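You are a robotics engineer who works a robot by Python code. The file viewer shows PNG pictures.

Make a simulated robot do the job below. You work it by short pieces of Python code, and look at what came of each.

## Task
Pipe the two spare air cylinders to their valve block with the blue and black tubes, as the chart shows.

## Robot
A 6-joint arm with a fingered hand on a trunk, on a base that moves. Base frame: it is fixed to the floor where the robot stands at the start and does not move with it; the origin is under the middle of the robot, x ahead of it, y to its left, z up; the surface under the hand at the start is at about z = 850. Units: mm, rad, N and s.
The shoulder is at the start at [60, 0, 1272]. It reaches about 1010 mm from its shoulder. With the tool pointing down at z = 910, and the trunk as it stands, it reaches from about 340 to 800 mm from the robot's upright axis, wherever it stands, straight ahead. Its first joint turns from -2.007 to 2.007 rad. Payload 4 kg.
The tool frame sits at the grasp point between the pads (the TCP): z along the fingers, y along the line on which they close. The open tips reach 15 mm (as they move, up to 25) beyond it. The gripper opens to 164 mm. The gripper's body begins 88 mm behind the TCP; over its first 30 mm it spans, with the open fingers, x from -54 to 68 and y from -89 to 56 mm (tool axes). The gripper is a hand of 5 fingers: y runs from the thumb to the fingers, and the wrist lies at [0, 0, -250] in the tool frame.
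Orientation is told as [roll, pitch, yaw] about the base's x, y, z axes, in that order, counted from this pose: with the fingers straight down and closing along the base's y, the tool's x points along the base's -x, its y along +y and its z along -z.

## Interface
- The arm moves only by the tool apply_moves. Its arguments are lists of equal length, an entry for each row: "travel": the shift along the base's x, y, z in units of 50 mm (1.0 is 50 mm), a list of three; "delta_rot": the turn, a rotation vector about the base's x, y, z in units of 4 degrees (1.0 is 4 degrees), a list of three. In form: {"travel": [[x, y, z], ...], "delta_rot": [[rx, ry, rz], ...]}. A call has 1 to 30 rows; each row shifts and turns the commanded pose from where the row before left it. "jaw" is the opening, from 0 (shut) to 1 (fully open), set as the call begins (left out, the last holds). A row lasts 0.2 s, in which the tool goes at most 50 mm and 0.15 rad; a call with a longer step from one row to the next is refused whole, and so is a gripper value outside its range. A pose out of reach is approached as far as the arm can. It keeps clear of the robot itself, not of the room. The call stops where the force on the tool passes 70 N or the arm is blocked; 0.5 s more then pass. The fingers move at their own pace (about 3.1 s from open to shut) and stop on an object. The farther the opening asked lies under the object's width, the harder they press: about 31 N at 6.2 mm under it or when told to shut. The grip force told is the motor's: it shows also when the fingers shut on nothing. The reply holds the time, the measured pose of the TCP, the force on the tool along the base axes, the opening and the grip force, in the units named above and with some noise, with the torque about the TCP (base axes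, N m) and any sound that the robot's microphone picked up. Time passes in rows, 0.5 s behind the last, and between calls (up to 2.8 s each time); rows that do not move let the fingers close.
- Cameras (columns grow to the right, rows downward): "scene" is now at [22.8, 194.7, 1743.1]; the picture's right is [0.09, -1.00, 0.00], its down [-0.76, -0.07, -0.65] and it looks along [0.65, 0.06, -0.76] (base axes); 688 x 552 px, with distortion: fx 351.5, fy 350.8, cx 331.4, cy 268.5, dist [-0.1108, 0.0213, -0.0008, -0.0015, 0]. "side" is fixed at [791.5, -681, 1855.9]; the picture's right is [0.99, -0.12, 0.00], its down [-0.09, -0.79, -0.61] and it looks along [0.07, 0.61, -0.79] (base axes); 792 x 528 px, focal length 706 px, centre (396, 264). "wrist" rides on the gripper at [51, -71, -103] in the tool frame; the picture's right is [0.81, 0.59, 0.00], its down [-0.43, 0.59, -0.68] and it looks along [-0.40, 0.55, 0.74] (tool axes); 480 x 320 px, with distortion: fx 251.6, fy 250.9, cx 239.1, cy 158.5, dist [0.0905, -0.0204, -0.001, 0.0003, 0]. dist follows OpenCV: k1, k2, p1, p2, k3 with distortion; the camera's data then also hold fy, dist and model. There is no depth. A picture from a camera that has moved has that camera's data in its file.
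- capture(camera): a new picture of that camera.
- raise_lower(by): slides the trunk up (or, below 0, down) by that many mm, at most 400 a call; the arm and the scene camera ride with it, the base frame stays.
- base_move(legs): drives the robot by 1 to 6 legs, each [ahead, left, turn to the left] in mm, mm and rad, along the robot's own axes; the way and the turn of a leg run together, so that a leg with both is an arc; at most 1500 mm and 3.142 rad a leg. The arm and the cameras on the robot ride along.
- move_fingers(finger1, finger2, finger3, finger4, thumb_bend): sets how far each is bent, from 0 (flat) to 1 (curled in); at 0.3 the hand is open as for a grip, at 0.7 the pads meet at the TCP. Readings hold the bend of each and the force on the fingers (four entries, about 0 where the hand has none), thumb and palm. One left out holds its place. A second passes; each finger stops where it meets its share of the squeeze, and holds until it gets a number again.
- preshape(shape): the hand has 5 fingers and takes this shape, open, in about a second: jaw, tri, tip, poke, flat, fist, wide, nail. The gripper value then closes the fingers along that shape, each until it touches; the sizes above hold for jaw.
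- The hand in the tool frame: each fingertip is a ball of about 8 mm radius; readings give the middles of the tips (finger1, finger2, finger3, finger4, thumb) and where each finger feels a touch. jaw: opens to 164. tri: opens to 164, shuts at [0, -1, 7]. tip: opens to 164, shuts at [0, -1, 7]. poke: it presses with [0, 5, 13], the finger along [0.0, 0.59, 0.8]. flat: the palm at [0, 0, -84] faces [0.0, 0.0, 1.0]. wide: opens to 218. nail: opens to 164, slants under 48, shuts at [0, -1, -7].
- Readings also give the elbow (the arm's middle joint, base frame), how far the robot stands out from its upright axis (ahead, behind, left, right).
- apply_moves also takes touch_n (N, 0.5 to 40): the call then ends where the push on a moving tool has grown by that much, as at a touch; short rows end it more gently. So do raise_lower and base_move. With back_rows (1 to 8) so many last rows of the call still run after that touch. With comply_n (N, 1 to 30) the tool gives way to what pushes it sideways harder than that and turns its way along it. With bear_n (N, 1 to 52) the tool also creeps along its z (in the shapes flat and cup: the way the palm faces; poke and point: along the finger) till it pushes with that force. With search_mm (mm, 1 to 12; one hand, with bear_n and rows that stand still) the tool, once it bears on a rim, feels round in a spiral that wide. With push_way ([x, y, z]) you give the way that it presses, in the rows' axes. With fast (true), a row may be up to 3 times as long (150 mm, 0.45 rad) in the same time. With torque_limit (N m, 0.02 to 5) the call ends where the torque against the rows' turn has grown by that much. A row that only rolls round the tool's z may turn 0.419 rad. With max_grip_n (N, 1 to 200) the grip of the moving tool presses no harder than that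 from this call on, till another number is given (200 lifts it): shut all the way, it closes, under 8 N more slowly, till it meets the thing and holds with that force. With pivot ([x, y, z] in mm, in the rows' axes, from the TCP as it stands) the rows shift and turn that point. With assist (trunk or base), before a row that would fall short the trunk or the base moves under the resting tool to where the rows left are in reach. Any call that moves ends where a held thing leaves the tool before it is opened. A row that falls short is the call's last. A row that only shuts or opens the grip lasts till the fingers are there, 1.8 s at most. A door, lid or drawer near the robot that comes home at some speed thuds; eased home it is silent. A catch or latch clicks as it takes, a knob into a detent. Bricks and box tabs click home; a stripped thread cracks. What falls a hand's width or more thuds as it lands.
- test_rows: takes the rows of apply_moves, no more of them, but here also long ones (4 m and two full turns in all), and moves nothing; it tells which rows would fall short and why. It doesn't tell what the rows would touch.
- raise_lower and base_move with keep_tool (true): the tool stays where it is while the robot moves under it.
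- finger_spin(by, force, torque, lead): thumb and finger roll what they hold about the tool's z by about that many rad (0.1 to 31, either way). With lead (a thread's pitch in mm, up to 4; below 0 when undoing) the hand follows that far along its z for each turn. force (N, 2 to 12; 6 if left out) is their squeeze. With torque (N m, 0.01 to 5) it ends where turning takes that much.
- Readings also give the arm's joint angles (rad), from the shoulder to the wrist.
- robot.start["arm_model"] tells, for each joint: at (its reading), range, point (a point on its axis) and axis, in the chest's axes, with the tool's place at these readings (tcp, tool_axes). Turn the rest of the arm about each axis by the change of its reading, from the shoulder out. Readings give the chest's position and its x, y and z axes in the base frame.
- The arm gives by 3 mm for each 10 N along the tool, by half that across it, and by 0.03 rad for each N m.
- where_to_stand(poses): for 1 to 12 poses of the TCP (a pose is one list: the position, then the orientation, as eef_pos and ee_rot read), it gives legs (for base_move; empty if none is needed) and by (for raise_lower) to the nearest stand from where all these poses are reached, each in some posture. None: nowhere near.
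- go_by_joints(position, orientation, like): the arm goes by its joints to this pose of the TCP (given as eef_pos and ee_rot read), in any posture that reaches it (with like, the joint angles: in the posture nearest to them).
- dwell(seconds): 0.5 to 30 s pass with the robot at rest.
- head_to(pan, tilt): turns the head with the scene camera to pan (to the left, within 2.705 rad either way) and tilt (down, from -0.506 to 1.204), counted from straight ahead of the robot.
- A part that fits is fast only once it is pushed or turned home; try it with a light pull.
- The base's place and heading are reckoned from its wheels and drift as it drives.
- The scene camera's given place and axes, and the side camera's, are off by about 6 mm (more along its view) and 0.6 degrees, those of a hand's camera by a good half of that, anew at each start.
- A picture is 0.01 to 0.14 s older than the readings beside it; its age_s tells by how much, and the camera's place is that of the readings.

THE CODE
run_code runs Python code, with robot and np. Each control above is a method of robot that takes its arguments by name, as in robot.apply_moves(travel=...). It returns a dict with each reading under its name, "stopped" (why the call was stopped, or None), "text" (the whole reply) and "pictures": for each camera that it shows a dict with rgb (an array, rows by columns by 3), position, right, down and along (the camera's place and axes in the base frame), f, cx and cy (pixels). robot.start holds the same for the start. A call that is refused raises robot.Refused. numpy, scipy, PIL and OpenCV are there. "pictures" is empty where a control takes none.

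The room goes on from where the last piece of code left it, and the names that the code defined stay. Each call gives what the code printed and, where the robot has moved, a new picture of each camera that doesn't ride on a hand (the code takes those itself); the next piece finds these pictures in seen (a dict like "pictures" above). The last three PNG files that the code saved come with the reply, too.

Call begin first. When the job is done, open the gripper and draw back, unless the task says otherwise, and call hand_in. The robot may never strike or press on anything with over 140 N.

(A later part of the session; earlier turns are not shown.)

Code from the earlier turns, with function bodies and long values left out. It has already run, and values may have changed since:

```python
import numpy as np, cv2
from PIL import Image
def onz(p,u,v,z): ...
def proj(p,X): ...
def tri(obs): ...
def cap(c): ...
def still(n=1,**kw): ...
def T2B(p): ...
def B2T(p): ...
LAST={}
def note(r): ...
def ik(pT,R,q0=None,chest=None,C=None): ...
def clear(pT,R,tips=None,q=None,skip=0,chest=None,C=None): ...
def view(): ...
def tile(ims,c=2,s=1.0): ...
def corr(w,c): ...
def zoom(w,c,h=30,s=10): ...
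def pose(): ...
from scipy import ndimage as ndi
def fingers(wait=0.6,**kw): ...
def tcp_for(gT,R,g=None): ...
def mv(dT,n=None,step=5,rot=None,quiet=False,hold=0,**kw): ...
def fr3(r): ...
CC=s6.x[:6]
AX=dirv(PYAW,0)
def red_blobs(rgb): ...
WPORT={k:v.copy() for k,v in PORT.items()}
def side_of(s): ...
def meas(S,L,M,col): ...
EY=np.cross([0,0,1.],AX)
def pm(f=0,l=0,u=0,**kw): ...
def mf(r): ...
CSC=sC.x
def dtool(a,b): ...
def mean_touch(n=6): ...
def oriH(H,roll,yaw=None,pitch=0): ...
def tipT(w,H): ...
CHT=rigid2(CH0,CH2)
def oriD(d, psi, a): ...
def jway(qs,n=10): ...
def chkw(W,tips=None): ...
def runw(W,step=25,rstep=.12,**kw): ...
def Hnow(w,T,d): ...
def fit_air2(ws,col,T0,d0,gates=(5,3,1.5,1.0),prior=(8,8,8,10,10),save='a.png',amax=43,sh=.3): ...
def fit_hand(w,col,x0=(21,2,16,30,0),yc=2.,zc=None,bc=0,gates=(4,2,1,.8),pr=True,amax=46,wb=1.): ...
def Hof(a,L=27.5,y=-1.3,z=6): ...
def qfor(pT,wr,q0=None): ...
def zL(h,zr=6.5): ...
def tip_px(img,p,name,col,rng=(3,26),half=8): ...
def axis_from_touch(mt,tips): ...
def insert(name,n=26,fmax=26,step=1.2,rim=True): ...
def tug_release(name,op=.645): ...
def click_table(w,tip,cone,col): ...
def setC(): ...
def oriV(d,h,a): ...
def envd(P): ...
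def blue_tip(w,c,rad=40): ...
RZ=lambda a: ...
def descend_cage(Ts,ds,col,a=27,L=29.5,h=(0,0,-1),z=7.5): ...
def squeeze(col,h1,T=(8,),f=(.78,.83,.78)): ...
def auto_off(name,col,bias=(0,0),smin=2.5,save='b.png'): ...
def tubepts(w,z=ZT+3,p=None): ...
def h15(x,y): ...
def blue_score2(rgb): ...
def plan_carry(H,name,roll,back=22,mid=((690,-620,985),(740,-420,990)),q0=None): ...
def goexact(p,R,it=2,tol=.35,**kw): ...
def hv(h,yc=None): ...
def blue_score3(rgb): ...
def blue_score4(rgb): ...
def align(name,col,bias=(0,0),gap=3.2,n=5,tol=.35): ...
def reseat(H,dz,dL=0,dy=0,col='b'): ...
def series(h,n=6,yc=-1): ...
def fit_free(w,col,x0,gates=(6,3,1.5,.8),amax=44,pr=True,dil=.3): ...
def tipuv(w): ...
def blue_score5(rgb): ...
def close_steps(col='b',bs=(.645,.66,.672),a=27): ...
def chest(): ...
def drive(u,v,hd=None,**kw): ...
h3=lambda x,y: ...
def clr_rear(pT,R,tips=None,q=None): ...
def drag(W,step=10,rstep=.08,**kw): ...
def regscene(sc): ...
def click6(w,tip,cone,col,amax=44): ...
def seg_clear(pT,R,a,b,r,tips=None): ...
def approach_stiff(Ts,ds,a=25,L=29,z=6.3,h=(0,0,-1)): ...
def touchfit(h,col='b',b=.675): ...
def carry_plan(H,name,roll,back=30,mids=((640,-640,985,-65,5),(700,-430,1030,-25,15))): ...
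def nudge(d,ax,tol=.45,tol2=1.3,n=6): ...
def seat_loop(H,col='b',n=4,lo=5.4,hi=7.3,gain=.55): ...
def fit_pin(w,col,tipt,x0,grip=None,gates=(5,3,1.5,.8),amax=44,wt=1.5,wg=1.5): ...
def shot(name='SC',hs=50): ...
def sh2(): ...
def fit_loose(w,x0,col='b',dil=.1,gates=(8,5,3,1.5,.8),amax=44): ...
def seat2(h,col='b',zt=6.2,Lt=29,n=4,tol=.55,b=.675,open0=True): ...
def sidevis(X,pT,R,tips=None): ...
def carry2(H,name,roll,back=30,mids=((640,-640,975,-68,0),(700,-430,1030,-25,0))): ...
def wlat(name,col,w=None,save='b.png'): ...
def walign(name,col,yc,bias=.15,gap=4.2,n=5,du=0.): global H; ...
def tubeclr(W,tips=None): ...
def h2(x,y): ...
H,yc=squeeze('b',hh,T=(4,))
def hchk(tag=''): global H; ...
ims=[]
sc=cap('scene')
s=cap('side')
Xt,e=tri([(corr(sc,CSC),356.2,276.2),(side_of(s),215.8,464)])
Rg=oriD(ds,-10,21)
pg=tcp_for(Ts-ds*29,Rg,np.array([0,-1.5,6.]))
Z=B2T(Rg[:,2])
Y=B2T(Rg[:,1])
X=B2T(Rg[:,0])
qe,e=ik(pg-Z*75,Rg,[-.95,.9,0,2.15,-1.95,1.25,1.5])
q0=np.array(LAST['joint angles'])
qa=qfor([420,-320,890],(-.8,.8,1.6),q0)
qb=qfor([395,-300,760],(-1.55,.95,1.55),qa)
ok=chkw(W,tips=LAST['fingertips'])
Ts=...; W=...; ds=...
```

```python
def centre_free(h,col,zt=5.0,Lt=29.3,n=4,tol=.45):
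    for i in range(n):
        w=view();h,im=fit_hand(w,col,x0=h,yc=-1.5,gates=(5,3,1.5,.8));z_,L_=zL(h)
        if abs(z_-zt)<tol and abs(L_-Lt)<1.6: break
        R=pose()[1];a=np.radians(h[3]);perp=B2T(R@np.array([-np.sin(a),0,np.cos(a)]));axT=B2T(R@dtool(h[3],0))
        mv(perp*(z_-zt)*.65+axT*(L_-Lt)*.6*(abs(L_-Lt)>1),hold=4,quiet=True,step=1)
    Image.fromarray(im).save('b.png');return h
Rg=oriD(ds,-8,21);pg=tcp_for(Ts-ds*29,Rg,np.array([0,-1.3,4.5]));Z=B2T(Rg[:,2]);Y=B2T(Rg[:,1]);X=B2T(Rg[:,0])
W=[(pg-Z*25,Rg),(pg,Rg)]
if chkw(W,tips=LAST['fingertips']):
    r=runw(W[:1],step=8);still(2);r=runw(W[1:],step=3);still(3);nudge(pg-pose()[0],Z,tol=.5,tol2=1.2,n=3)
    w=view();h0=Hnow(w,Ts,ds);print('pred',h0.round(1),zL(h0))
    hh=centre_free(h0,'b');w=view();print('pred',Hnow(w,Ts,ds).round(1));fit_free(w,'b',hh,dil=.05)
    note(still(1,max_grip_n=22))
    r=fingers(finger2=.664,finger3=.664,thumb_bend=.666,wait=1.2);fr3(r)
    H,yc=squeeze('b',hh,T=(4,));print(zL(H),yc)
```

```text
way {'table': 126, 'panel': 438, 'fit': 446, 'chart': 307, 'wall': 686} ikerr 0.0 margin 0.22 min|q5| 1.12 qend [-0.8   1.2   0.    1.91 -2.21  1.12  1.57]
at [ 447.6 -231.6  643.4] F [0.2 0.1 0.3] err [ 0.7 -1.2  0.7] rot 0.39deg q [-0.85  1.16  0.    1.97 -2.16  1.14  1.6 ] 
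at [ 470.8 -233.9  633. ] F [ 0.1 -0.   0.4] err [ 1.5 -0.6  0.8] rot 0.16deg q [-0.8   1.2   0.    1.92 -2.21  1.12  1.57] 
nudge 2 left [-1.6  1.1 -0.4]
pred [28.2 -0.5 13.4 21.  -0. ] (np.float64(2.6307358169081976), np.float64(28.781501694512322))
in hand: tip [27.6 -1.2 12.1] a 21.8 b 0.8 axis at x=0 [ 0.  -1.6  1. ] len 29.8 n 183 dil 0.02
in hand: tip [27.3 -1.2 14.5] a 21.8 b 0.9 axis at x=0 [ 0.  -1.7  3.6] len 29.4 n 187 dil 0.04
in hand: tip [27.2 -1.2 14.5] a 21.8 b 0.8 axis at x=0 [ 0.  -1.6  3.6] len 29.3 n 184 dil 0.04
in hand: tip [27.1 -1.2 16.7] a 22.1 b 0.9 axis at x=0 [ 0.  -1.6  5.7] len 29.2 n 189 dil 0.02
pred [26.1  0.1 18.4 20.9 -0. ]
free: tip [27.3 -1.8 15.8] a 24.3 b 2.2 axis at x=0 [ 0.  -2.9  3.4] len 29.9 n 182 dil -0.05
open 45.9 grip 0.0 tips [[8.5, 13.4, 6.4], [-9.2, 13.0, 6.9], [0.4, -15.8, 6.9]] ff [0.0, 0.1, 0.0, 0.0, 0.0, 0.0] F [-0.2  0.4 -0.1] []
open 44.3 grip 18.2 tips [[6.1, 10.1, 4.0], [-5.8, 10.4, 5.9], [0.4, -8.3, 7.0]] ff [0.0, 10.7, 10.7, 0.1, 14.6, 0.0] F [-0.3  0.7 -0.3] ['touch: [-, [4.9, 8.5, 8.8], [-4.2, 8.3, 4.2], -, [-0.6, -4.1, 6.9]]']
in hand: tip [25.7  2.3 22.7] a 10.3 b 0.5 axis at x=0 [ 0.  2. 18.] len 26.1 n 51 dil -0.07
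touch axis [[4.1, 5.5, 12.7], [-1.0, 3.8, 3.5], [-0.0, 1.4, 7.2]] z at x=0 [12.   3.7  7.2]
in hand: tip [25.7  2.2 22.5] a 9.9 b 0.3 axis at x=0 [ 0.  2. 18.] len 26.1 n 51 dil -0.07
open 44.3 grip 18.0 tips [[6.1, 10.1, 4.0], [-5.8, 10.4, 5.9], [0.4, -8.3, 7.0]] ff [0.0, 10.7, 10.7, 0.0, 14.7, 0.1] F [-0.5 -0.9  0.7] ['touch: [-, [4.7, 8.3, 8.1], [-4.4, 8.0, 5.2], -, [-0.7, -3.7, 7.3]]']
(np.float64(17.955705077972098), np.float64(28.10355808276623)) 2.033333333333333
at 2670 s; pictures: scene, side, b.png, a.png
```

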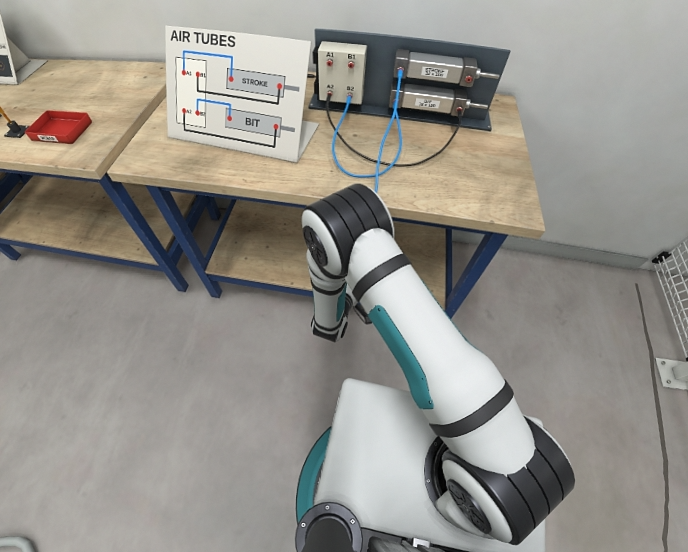

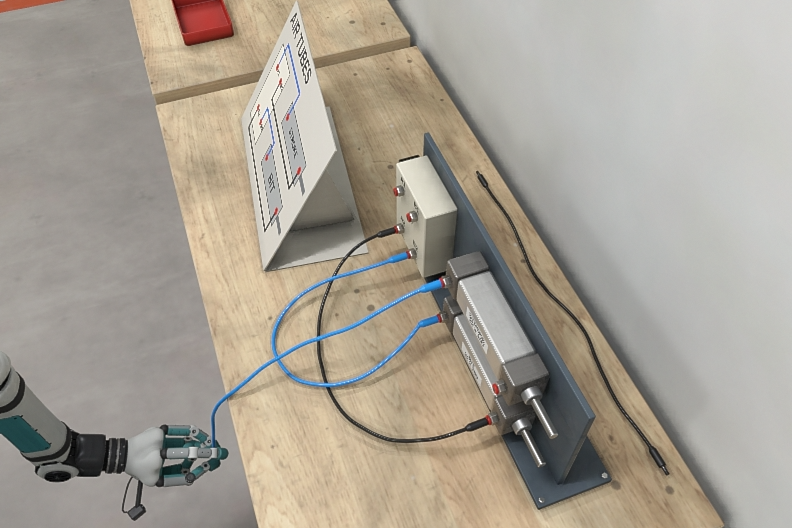

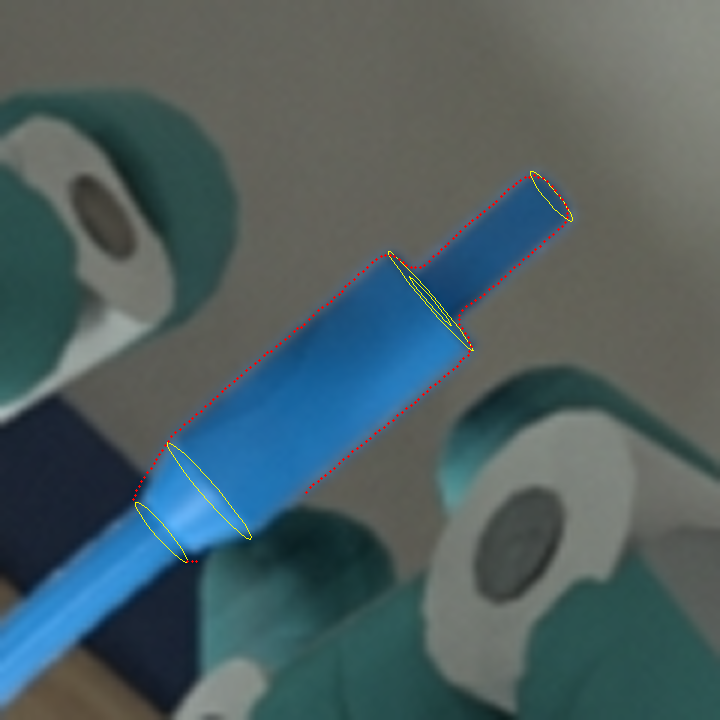

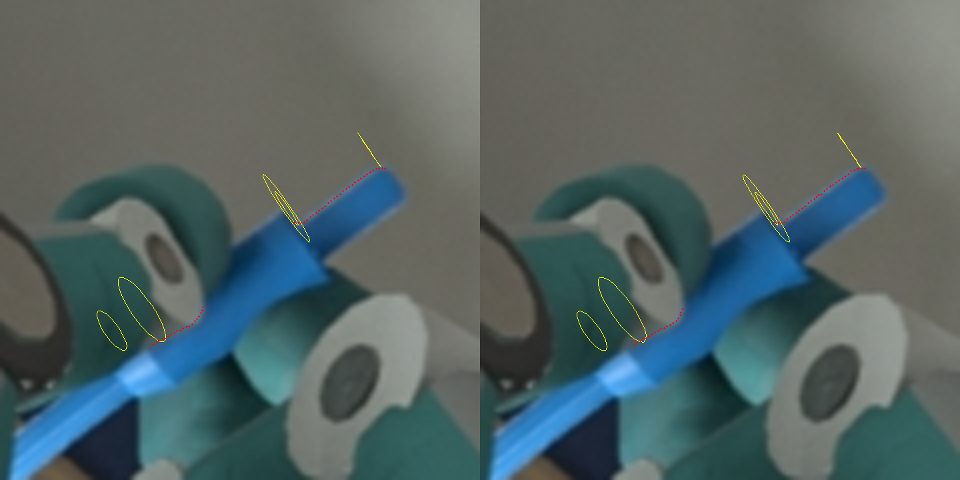

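```python
w=view();ims=[]
for y_ in(2.0,.8):
    H,im=fit_hand(w,'b',x0=Hof(20,29.3,y_,7),yc=y_,gates=(2.5,1.5,.8),wb=.4);ims.append(cv2.resize(im,(480,480)))
tile(ims,2).save('a.png');print(mean_touch(6),LAST['fingertips'])
```

```text
in hand: tip [28.3  1.8 12.3] a 13.4 b -0.3 axis at x=0 [0.  2.  5.6] len 29.1 n 96 dil -0.07
in hand: tip [28.1  2.4 13. ] a 17.6 b 2.9 axis at x=0 [0.  0.9 4.1] len 29.5 n 98 dil -0.09
[None, array([4.85, 7.83, 7.82]), array([-4.2 ,  8.1 ,  5.62]), None, array([ 0.07, -3.8 ,  7.13])] [[-19.9, 6.9, -47.0], [6.1, 10.1, 4.0], [-5.8, 10.4, 5.9], [-54.2, -17.3, 6.5], [0.4, -8.3, 7.0]]
at 2673 s; pictures: scene, side, a.png
```

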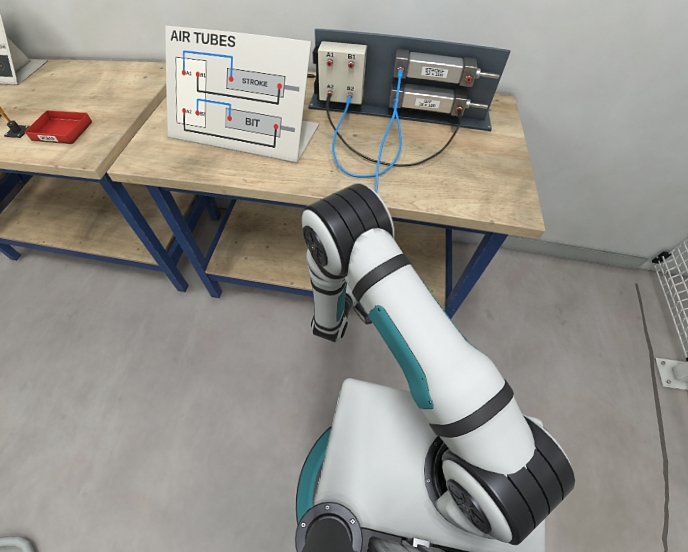

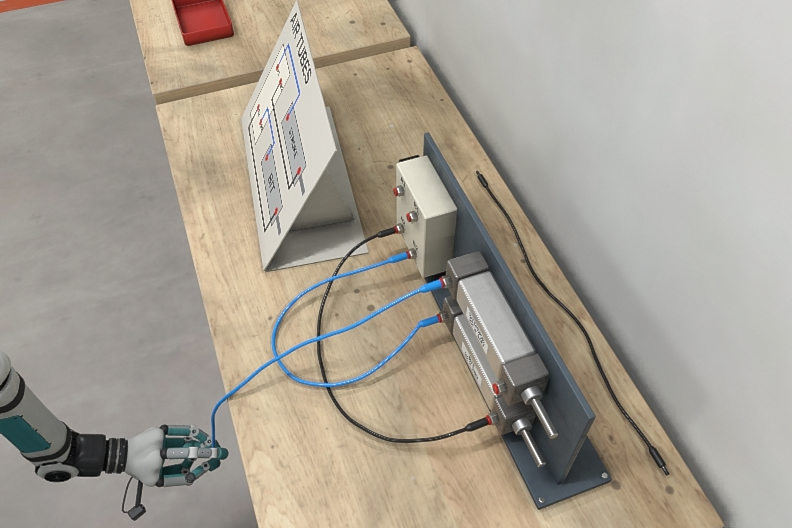

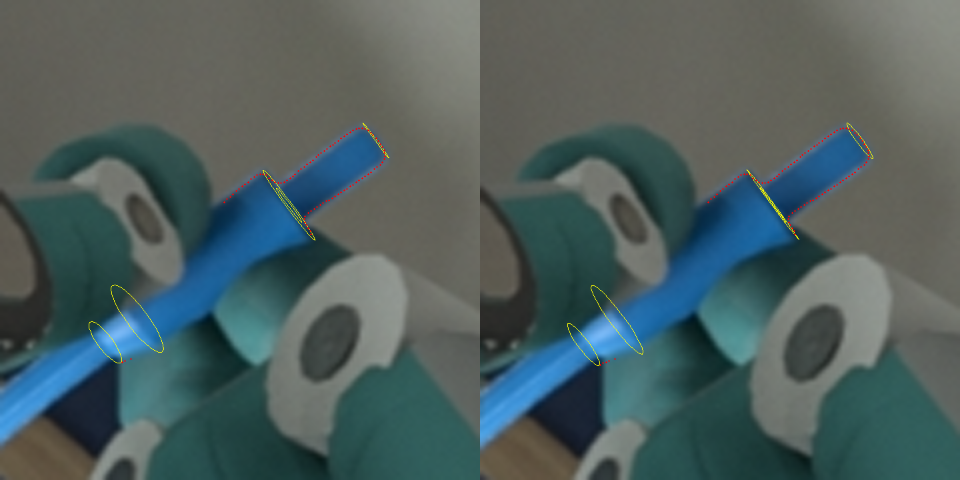

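```python
yc=2.0;H,im=fit_hand(w,'b',x0=Hof(14,29.3,2,6),yc=yc,gates=(2.5,1.5,.8),wb=.4);ims=[]
q0=np.array(LAST['joint angles']);qa=qfor([455,-250,720],(-1.9,.95,1.5),q0);qb=qfor([455,-270,810],(-1.3,.8,1.5),qa);qc=qfor([475,-290,895],(-.5,.8,1.55),qb)
qd,e=ik([500,-340,970],oriH(H,10,yaw=18),qc);qe,e=ik([505,-370,1015],oriH(H,15,yaw=10),qd);qs=[q0,qa,qb,qc,qd,qe];print(np.round(qs,2))
ok=chkw(jway(qs),tips=LAST['fingertips'])
if ok:
  for a_,b_ in zip(qs[:-1],qs[1:]):
    r=runw(jway([a_,b_]),step=10,rstep=.05);ims.append(hchk())
    if r['stopped'] or min(LAST['finger forces'][1:3])<3 or not -3<H[3]<42: break
  tile(ims,3).save('a.png')
```

```text
in hand: tip [28.3  1.8 12.3] a 13.3 b -0.3 axis at x=0 [0.  2.  5.6] len 29.1 n 96 dil -0.07
[[-0.81  1.19  0.    1.92 -2.21  1.13  1.58]
 [-0.82  0.89  0.    2.06 -1.9   0.95  1.5 ]
 [-0.75  0.59  0.    2.04 -1.3   0.8   1.5 ]
 [-0.53  0.39  0.    1.88 -0.5   0.8   1.55]
 [-0.18  0.26  0.    1.84  0.27  0.85  1.3 ]
 [-0.09  0.2   0.    1.8   0.34  0.94  1.35]]
way {'table': 49, 'panel': 361, 'fit': 350, 'chart': 270, 'wall': 648} ikerr 0.0 margin 0.31 min|q5| 0.80 qend [-0.09  0.2   0.    1.8   0.34  0.94  1.35]
at [ 454.4 -249.4  720.3] F [0.  0.  0.2] err [-0.6  0.6  0.3] rot 0.35deg q [-0.82  0.88  0.    2.06 -1.9   0.94  1.5 ] 
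 a 12.7 b -0.0 z 5.4 L 28.9 [10.7, 10.4, 0.0, 14.5]
at [ 455.1 -270.3  809.7] F [-0.  -0.5 -0.1] err [ 0.2 -0.3 -0.3] rot 0.34deg q [-0.75  0.59  0.    2.04 -1.3   0.8   1.5 ] 
 a 14.2 b 0.4 z 4.3 L 28.8 [10.3, 10.4, 0.0, 14.5]
at [ 475.4 -291.2  896.1] F [ 0.6 -0.  -0.8] err [ 0.4 -1.   1. ] rot 0.33deg q [-0.53  0.39  0.    1.88 -0.51  0.8   1.56] 
 a 8.3 b -1.3 z 6.0 L 28.7 [10.3, 10.9, 0.0, 14.5]
at [ 500.7 -342.5  968.9] F [-0.3  0.6 -0.6] err [ 1.4 -0.9 -1.4] rot 0.04deg q [-0.18  0.26  0.    1.84  0.27  0.85  1.3 ] 
 a 7.7 b -1.6 z 6.5 L 28.6 [10.1, 10.9, 0.0, 14.5]
at [ 501.1 -372.8 1015.8] F [ 0.   0.6 -0.1] err [-1.9 -1.5  0.5] rot 0.17deg q [-0.09  0.19  0.    1.82  0.34  0.94  1.35] 
 a 8.1 b -1.0 z 6.5 L 28.7 [10.0, 10.9, 0.1, 14.5]
at 2693 s; pictures: scene, side, a.png
```

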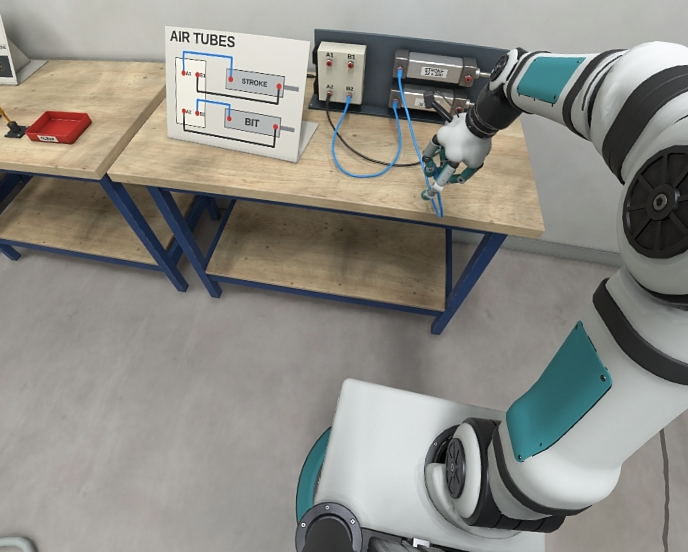

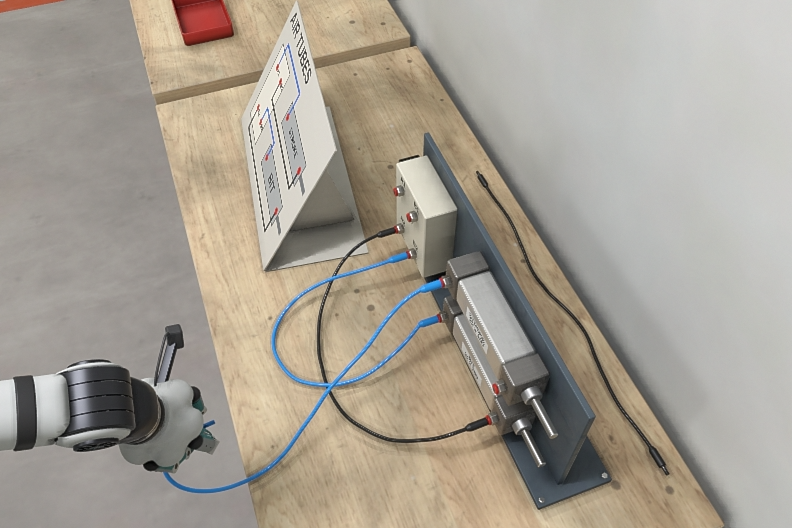

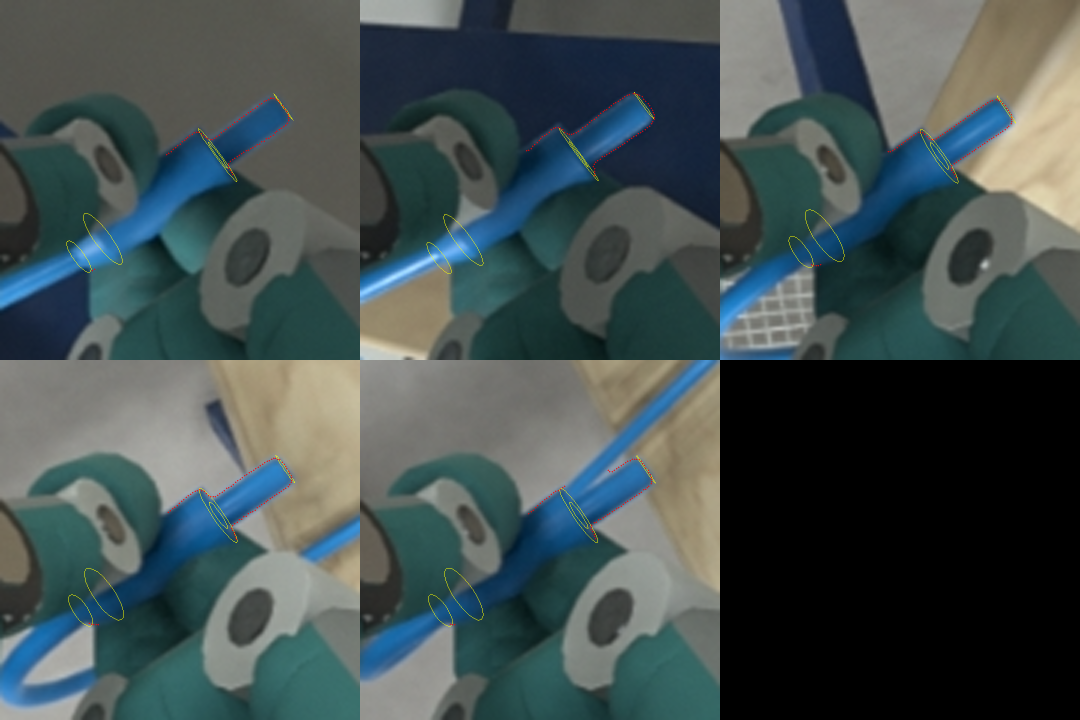

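```python
r=drive(140,-275);im=hchk('drove');print(pose()[0],LAST['joint angles'])
sc=cap('scene');o=regscene(sc)
if 'A1' in o and 'B1' in o: OFF=(o['A1']+o['B1'])/2;PORT={k:WPORT[k]+OFF for k in WPORT};SK=[PORT['A1']]
tp=LAST['fingertips'];tp2=np.array(tp);tp2[3]=[-39.4,-12.5,7.3]
for t_ in(tp,tp2.tolist()):
  for dep in(-10,6,13):
    out=[]
    for roll in(15,20,25):
        Rp=oriH(H,roll);pe=tcp_for(PORT['A1']+AX*dep,Rp,H[:3]);c=clear(pe,Rp,t_);out.append((roll,c['panel'],c['fit'],c['chart']))
    print(dep,out)
print(CHT);Image.fromarray(im).save('a.png')
```

```text
chest [ 132. -273. 1048.] hd 0.1 
drove a 7.0 b -1.7 z 6.3 L 28.7 [10.5, 10.7, 0.0, 14.4]
[ 723.55 -154.96 1016.52] [-0.093, 0.187, 0.0, 1.822, 0.342, 0.941, 1.346]
A1 [-16.5   3.5   0. ] 1.0
B1 [-14.2   3.8   0. ] 1.0
SR [-8.7  3.8  0. ] 1.7
-10 [(15, 23, 21, 3), (20, 22, 18, 4), (25, 22, 15, 5)]
6 [(15, 8, 13, 6), (20, 7, 9, 9), (25, 6, 6, 12)]
13 [(15, 1, 12, 7), (20, 0, 9, 11), (25, -1, 5, 14)]
-10 [(15, 23, 21, 5), (20, 22, 18, 10), (25, 22, 15, 12)]
6 [(15, 8, 13, 9), (20, 7, 9, 13), (25, 6, 6, 17)]
13 [(15, 1, 12, 12), (20, 0, 9, 15), (25, -1, 5, 19)]
(np.float64(-0.08104176715700921), array([ 2.05, 68.43]), array([789.47, 117.59]))
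at 2696 s; pictures: scene, side, a.png
```

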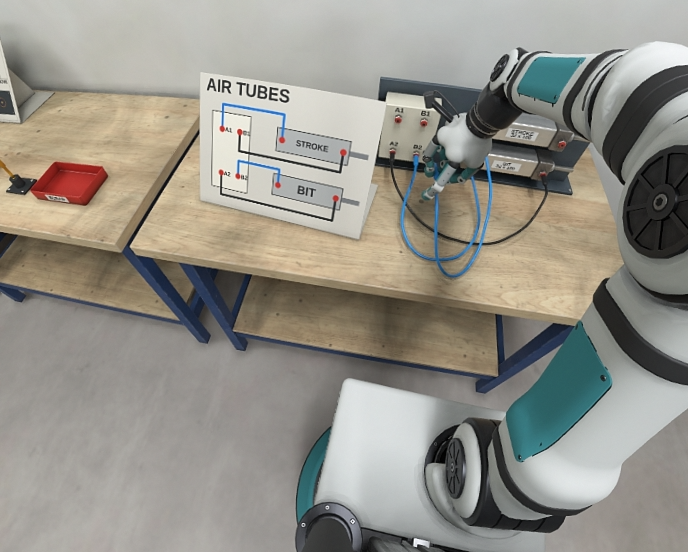

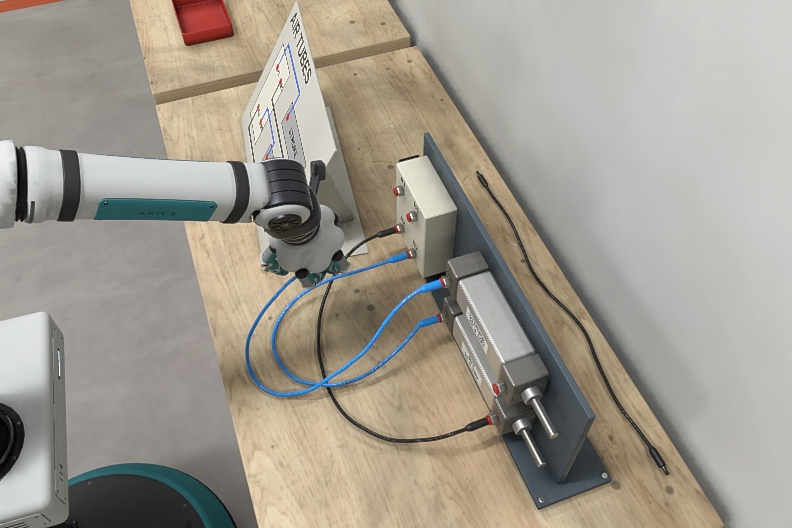

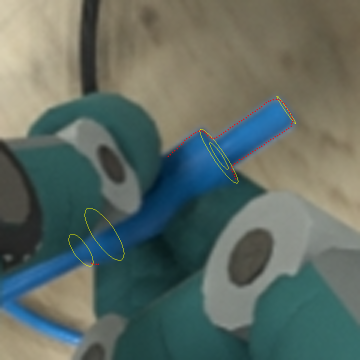

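```python
th,t_,c_=CHT;Rm=np.array([[np.cos(th),-np.sin(th)],[np.sin(th),np.cos(th)]]);print('model TR',Rm@(np.array([817,-95])-c_)+c_+t_,'BR',Rm@(np.array([667,-95])-c_)+c_+t_)
print('scene TR',B2T(onz(corr(sc,CSC),379,101,1114)),'BR',B2T(onz(corr(sc,CSC),360,239,853)))
Rp=oriH(H,20);X1=PORT['A1']-AX*22-EY*22
W=[(tcp_for(PORT['A1']-AX*50-EY*60,Rp,H[:3]),Rp),(tcp_for(X1,Rp,H[:3]),Rp)];ok=chkw(W,tips=LAST['fingertips'])
if ok:
    r=runw(W[:1],step=10,rstep=.05);r=runw(W[1:],step=5,touch_n=3);still(2);im=hchk()
    w=view();sc=cap('scene');Image.fromarray(w['rgb']).resize((960,640),Image.LANCZOS).save('b.png');Image.fromarray(zoom(sc,(395,110),60,6)).save('a.png')
```

```text
model TR [801.75 -28.1 ] BR [652.24 -15.96]
scene TR [ 782.07  -12.07 1114.  ] BR [637.55 -20.81 853.  ]
way {'table': 147, 'panel': 34, 'fit': 25, 'chart': 25, 'wall': 308} ikerr 0.0 margin 0.27 min|q5| 0.98 qend [-0.18  0.55  0.    1.29  0.35  1.15  1.64]
at [ 796.5 -116.5 1025.9] F [ 0.4 -0.5 -0.5] err [-0.6 -0.7  0.3] rot 0.14deg q [-0.12  0.44  0.    1.46  0.37  1.12  1.56] 
at [ 822.7  -77.2 1025.7] F [0.1 0.5 0.1] err [-0.7 -0.5  0.1] rot 0.17deg q [-0.18  0.53  0.    1.31  0.36  1.14  1.64] 
 a 6.6 b -1.8 z 6.2 L 28.7 [10.3, 10.6, 0.0, 14.4]
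at 2703 s; pictures: scene, side, b.png, a.png
```

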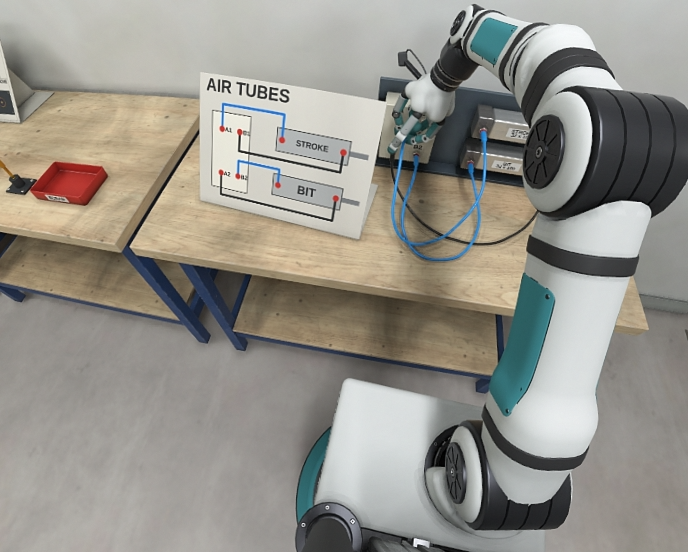

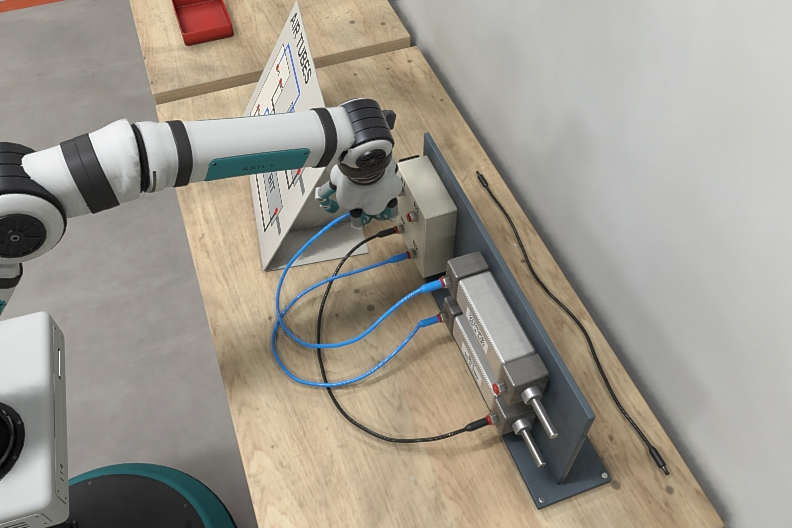

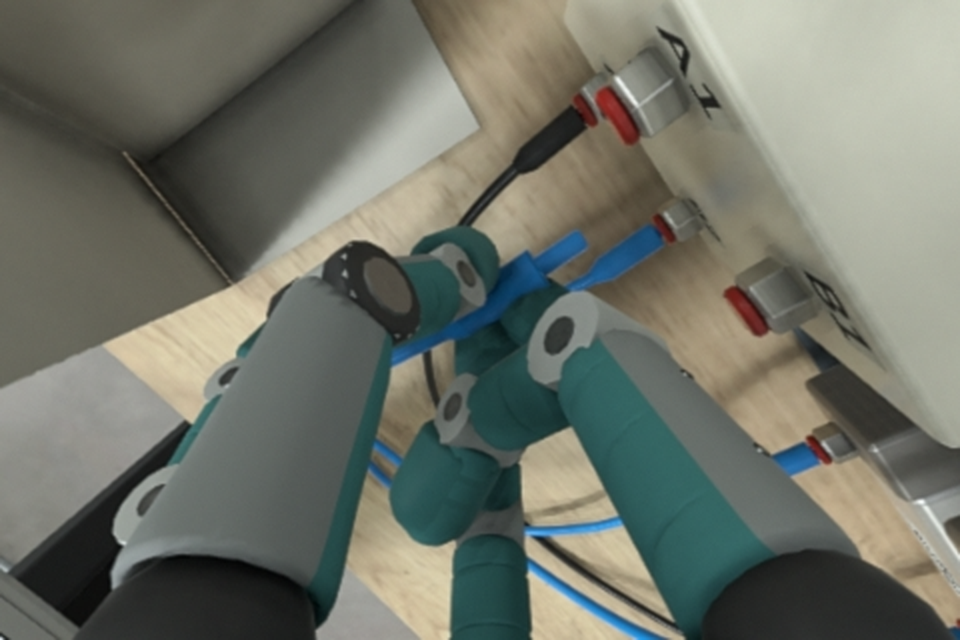

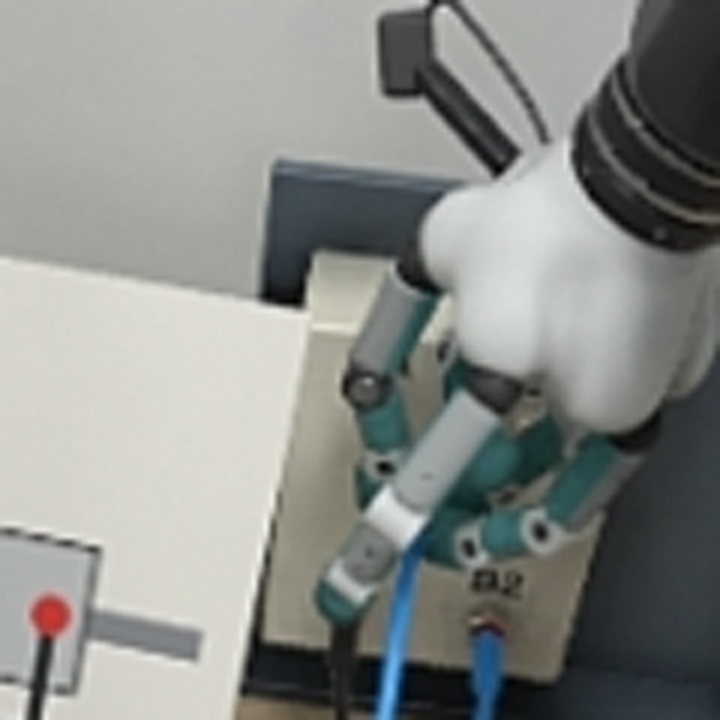

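```python
def redoff(w,name):
    p=corr(w,CC);B=red_blobs(w['rgb']);uv=proj(p,T2B(PORT[name]+AX*2));d=np.linalg.norm(B[:,:2]-uv,axis=1);o=B2T(onz(p,*B[d.argmin(),:2],WPORT[name][2]))-AX*2-WPORT[name];print(name,'redoff',o.round(1),'px',d.min().round(1),B[d.argmin()].round(1));return o
redoff(w,'A1');o=redoff(w,'B1')
Rp=oriH(H,20);W=[(tcp_for(PORT['A1']-AX*10,Rp,H[:3]),Rp)];chkw(W,tips=LAST['fingertips'])
r=runw(W,step=3,touch_n=3);still(2);im=hchk();w=view();redoff(w,'A1');redoff(w,'B1');print(tipT(w,H)-PORT['A1'])
m,J,w=wlat('A1','b');print(m,J)
Image.fromarray(w['rgb']).resize((960,640),Image.LANCZOS).save('a.png')
```

```text
A1 redoff [-18.6   0.8   0. ] px 11.0 [307.4  56.7 255. ]
B1 redoff [-17.8   0.8   0. ] px 7.2 [372.1 154.6 171. ]
way {'table': 156, 'panel': 22, 'fit': 18, 'chart': 4, 'wall': 296} ikerr 0.0 margin 0.25 min|q5| 1.15 qend [-0.21  0.59  0.    1.22  0.35  1.17  1.69]
at [ 837.3  -53.7 1025.5] F [-0.6 -0.1  0.4] err [ 2.7  0.5 -0.1] rot 0.46deg q [-0.22  0.59  0.    1.23  0.34  1.16  1.69] 
 a 7.3 b -1.5 z 6.3 L 28.6 [10.3, 10.6, 0.0, 14.4]
A1 redoff [-18.5   0.8   0. ] px 8.7 [304.6 115.3 130. ]
B1 redoff [-17.5  -7.1   0. ] px 16.8 [374.  209.5  14. ]
[-7.59 -0.3  -0.21]
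(np.float64(4.0), np.float64(-2.3258653390232547), np.float64(1.0214894782796982), 37) [-0.97  0.24]
at 2707 s; pictures: scene, side, b.png, a.png
```

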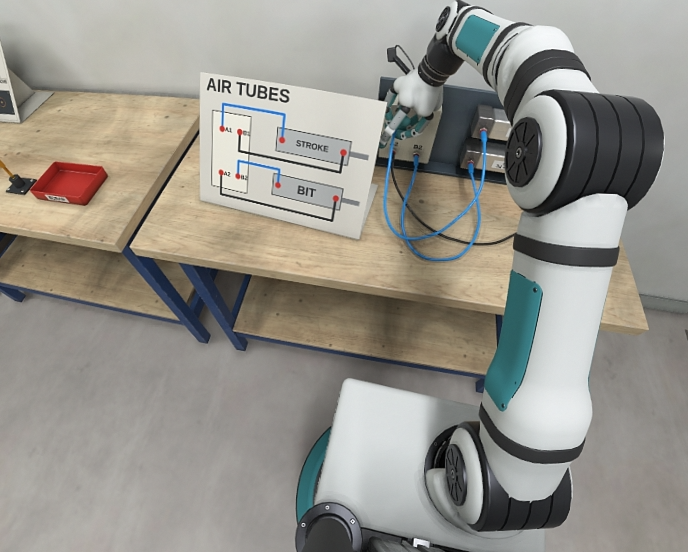

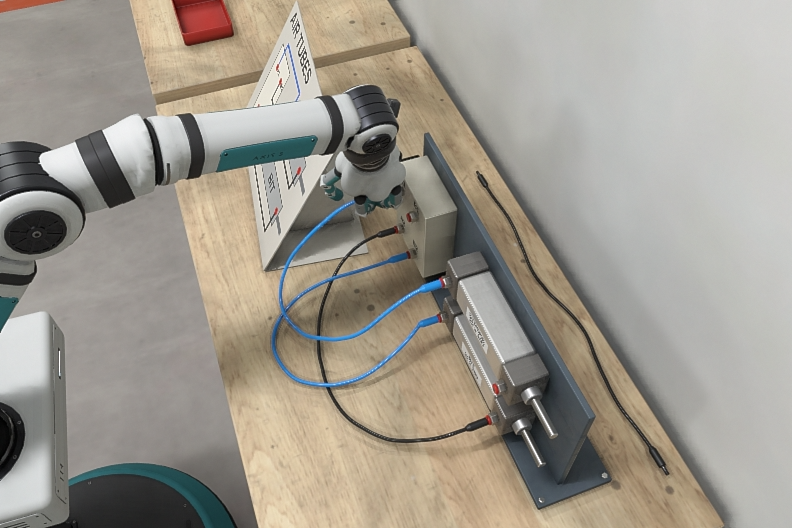

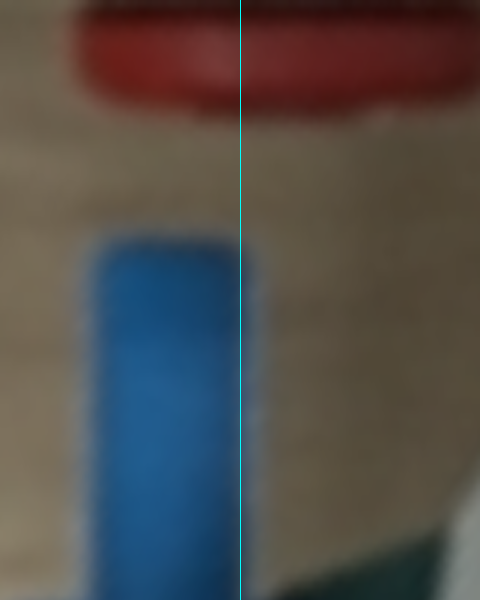

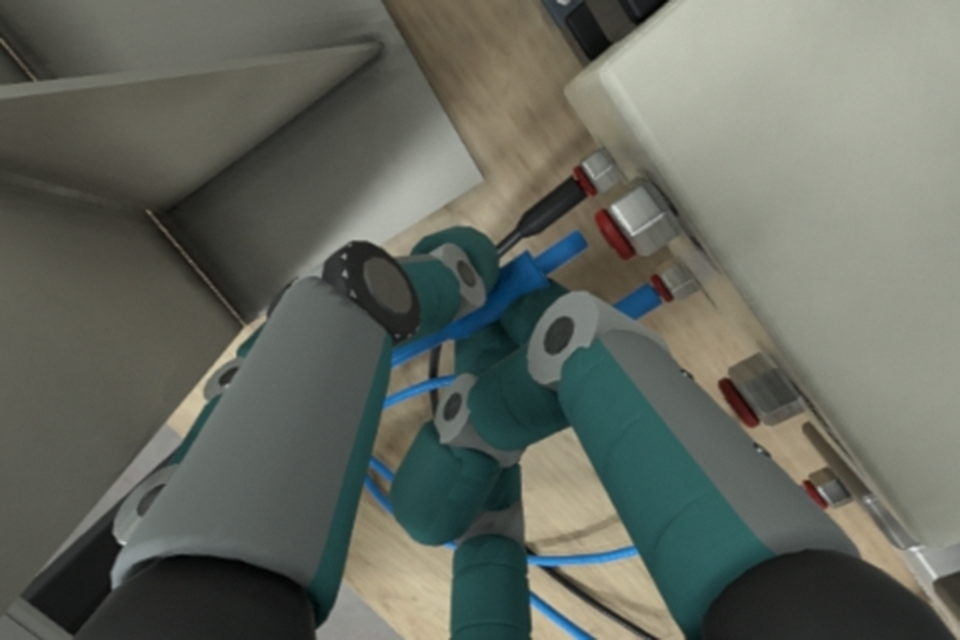

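```python
def wlat2(name,col,w=None,save='b.png'):
    w=w or view();S,L,M,vis,J,Ja=tip_px(w['rgb'],corr(w,CC),name,col,half=12);M=M.copy()
    a=vis.astype(float);red=(a[...,0]-np.maximum(a[...,1],a[...,2]))/(a.sum(2)+20);rows=red[2:16].mean(1).argmax()+2;pr=red[max(0,rows-2):rows+3].mean(0);pr=ndi.gaussian_filter1d(pr,1.5)
    bg=np.median(np.r_[pr[:25],pr[-25:]]);thr=bg+(np.median(pr[80:160])-bg)*.5;lab,_=ndi.label(pr>thr);k=np.where(lab==lab[120])[0];lo,hi=L[k[0]],L[k[-1]];c=(lo+hi)/2
    sl=slice(40,201);M=M[:,sl];M[S<2.5]=np.median(M[(S>3)&(S<8)][:,np.r_[0:15,-15:0]]);m=meas(S,L[sl],M,col)
    v=cv2.resize(vis,(720,780),interpolation=cv2.INTER_CUBIC)
    for x_,cl in((lo,(0,255,0)),(hi,(0,255,0)),(c,(0,255,255))): cv2.line(v,(int(360+x_*30),0),(int(360+x_*30),780 if x_==c else 200),cl,1)
    if m: cv2.drawMarker(v,(int(360+m[1]*30),int((m[0]+4)*30)),(255,255,0),cv2.MARKER_CROSS,30,1)
    Image.fromarray(v[:600]).save(save);print('   ring c %.2f dia %.1f'%(c,hi-lo),end=' ')
    return (None if m is None else (m[0],m[1]-c,m[2])),J,w
def walign2(name,col,yc,bias=0,gap=4.,n=6,du=0.):
    global H
    for i in range(n):
        m,J,w=wlat2(name,col);H,_=fit_hand(w,col,x0=H,yc=yc,gates=(2,1.2,.8),wb=.4,pr=False)
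        if m is None: print('no tip');return False
        e=tipT(w,H)-PORT[name];u=e[2]-du;l=(m[1]-bias-J[1]*u)/J[0];print('gap %.1f lat %.2f ang %.1f'%m[:3],'l %.2f u %.2f'%(l,u),'model',e.round(1),'a %.1f z %.1f'%(H[3],zL(H)[0]))
        if abs(m[1]-bias)<.35 and abs(u)<.6 and m[0]<gap+1.2: return True
        k=.85 if np.hypot(l,u)>1 else .7;pm(np.clip(m[0]-gap,-1.5,3.5),-l*k,-u*k*.8,hold=3,quiet=True)
    return False
OFF=np.array([-18.3,-.3,0]);PORT={k:WPORT[k]+OFF for k in WPORT};SK=[PORT['A1']]
ok=walign2('A1','b',yc);print(ok)
```

```text
ring c 1.25 dia 13.7 gap 4.2 lat -3.85 ang 0.3 l 4.05 u 0.18 model [-4.6  3.7  0.2] a 6.8 z 6.2
   ring c 1.55 dia 12.7 gap 4.0 lat -0.90 ang 0.9 l 0.78 u -0.60 model [-5.   0.6 -0.6] a 7.2 z 6.4
   ring c 1.05 dia 12.5 gap 4.8 lat -0.14 ang 1.0 l 0.03 u -0.46 model [-4.6  1.3 -0.5] a 7.5 z 6.4
True
at 2710 s; pictures: scene, side, b.png
```

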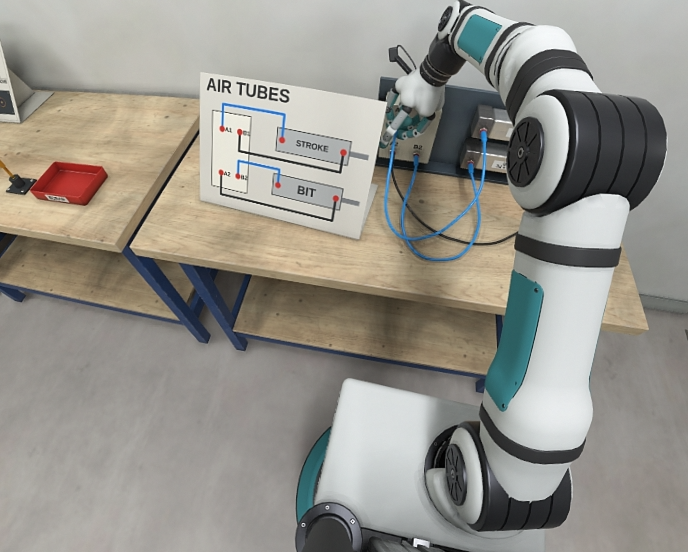

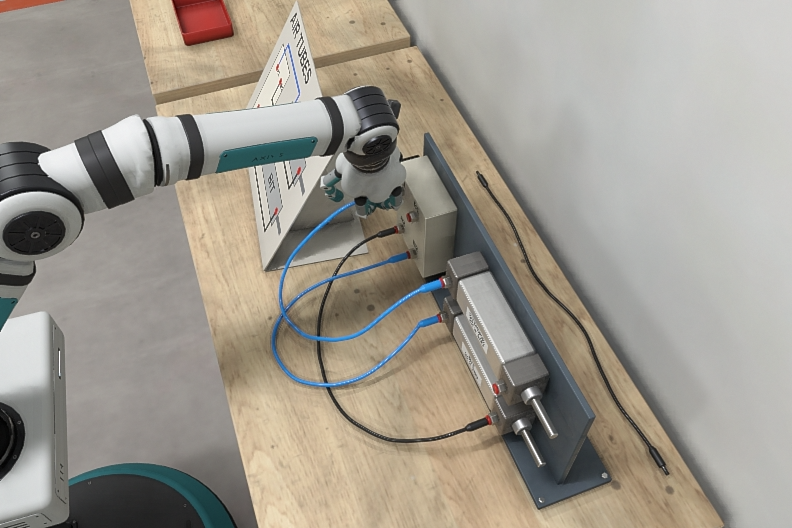

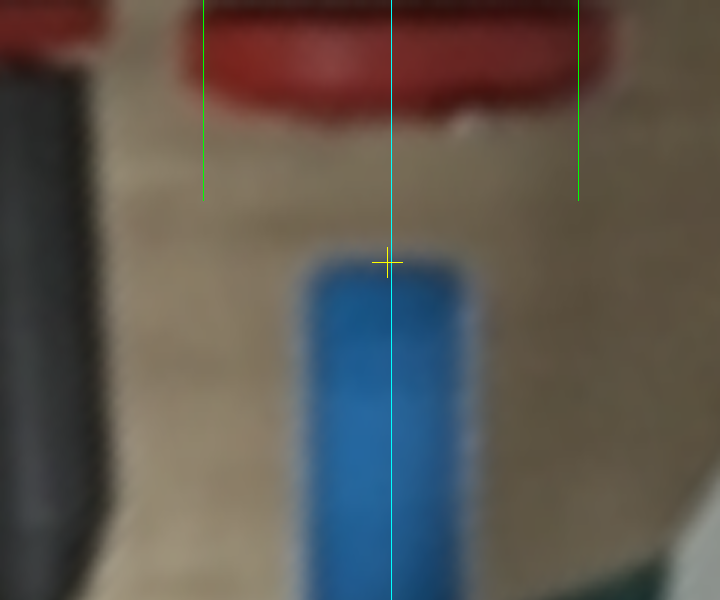

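```python
pm(.5,-.25,.3,hold=2,quiet=True)
ok=insert('A1',n=16,fmax=8.5);print(ok)
```

```text
f 1.2 depth -2.6 F [ 0.   0.2 -0.1] ff [0.0, 10.4, 10.6, 0.0, 14.4]  
      Fy -0.2 Fperp 0.2 touch z-tip z [2.0, -1.1, 0.4]
f 1.2 depth -2.0 F [0.3 0.1 0.2] ff [0.0, 10.4, 10.7, 0.1, 14.3]  
      Fy -0.2 Fperp -0.2 touch z-tip z [1.8, -1.1, -0.1]
f 1.2 depth -1.3 F [-0.1 -0.1 -0.3] ff [0.0, 10.4, 10.6, 0.1, 14.5]  
      Fy 0.2 Fperp 0.2 touch z-tip z [2.7, -1.0, -0.6]
f 1.2 depth 0.1 F [ 0.1  0.4 -0.6] ff [0.1, 10.4, 10.6, 0.1, 14.4]  
      Fy -0.2 Fperp 0.7 touch z-tip z [2.1, -0.4, -0.1]
f 1.2 depth 0.7 F [-0.3  0.4 -0.3] ff [0.0, 10.4, 10.6, 0.0, 14.4]  
      Fy -0.3 Fperp 0.4 touch z-tip z [1.1, -0.5, 0.2]
f 1.2 depth 1.5 F [-4.4  0.2 -0.1] ff [0.0, 10.1, 10.7, 0.0, 14.3]  
      Fy 0.0 Fperp 0.2 touch z-tip z [1.2, -0.6, -0.1]
f 1.2 depth 1.9 F [-7.   0.7  0.5] ff [0.0, 10.0, 10.8, 0.0, 14.5]  
      Fy -0.6 Fperp -0.2 touch z-tip z [1.7, 0.3, 0.2]
f 1.2 depth 2.5 F [-9.3  1.5 -0.2] ff [0.0, 10.8, 11.0, 0.1, 14.6]  
      Fy -1.0 Fperp 0.7 touch z-tip z [2.7, 0.8, 0.9]
False
at 2718 s; pictures: scene, side, a.png
```

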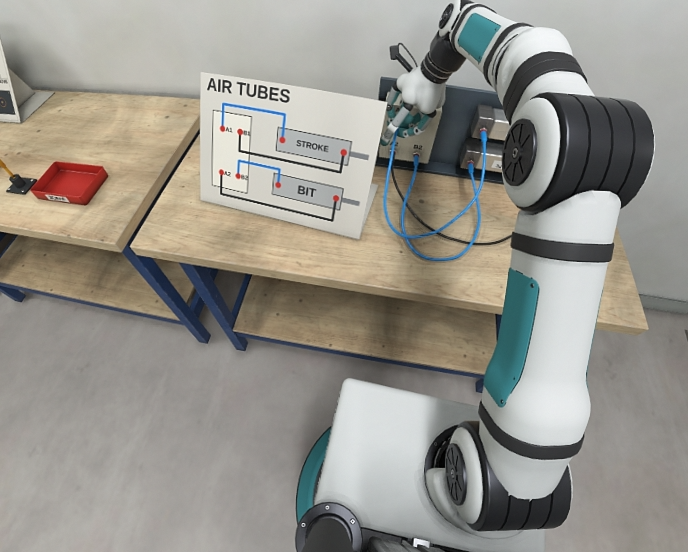

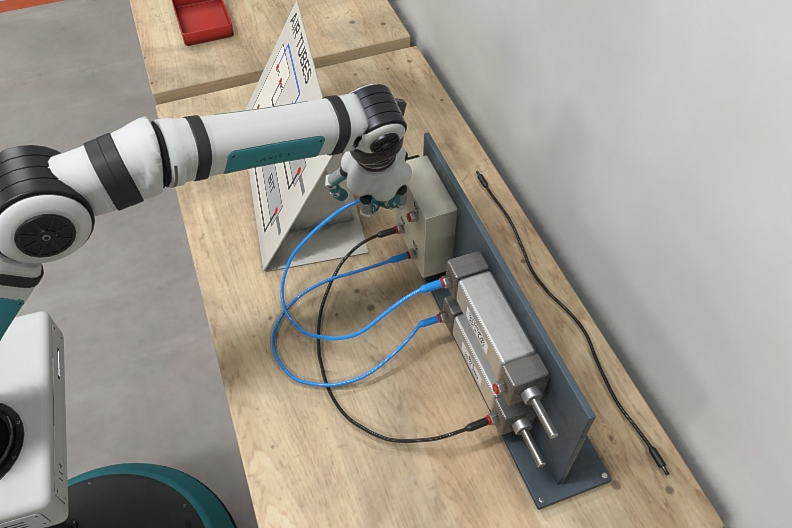

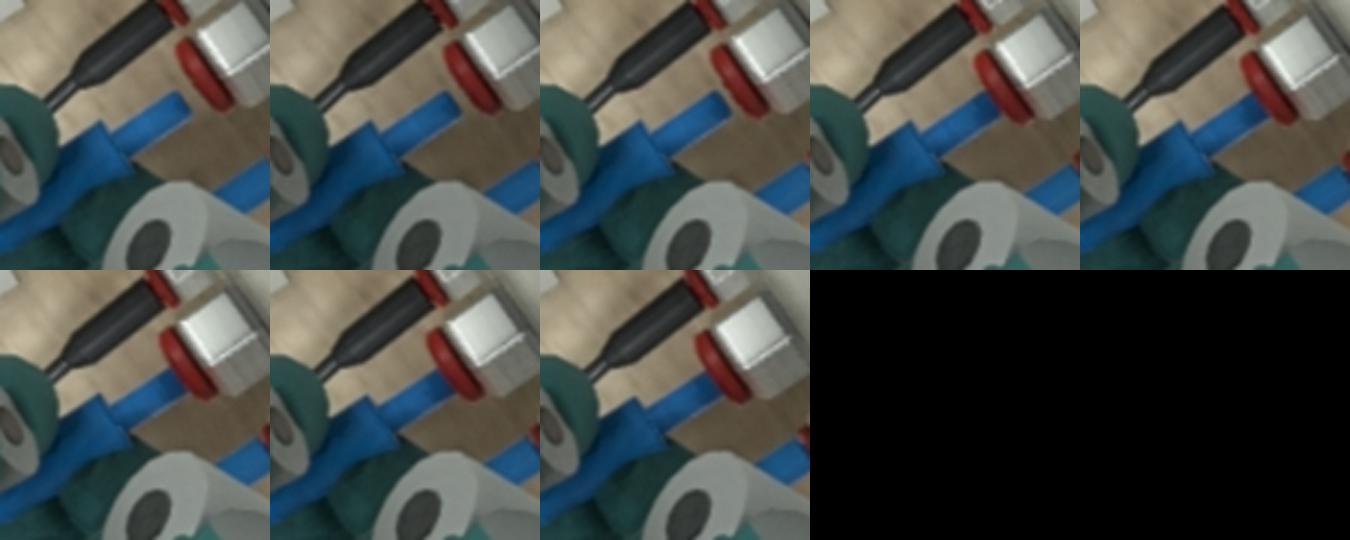

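```python
w=view();Hc,im=fit_hand(w,'b',x0=H,yc=yc,gates=(3,1.5,.8),wb=.4);Image.fromarray(im).save('c.png');print(tipT(w,Hc)-PORT['A1'],tipT(w,H)-PORT['A1'])
pm(-3,hold=2,quiet=True);print(mf(LAST));pm(-4,hold=2,quiet=True);print(mf(LAST));im=hchk();mt=mean_touch(4);print((mt[1][1]+mt[2][1])/4+mt[4][1]/2)
m,J,w=wlat2('A1','b');print(m,tipT(w,H)-PORT['A1']);s=cap('side');Image.fromarray(zoom(s,(392,192),25,14)).save('a.png')
```

```text
in hand: tip [27.2  1.7  9.2] a 6.7 b -0.8 axis at x=0 [0. 2. 6.] len 27.4 n 82 dil -0.40
[-0.56 -0.01  1.67] [0.68 0.36 0.89]
[-4.8  1.4 -0.1]
[-0.1  0.4 -0.2]
 a 4.2 b -1.6 z 6.0 L 28.2 [10.6, 9.8, 0.0, 13.9]
1.81875
   ring c 1.00 dia 13.0 (np.float64(2.5), np.float64(3.157467994310088), np.float64(3.602380447337447)) [-2.79 -2.65  0.08]
at 2723 s; pictures: scene, side, c.png, b.png, a.png
```

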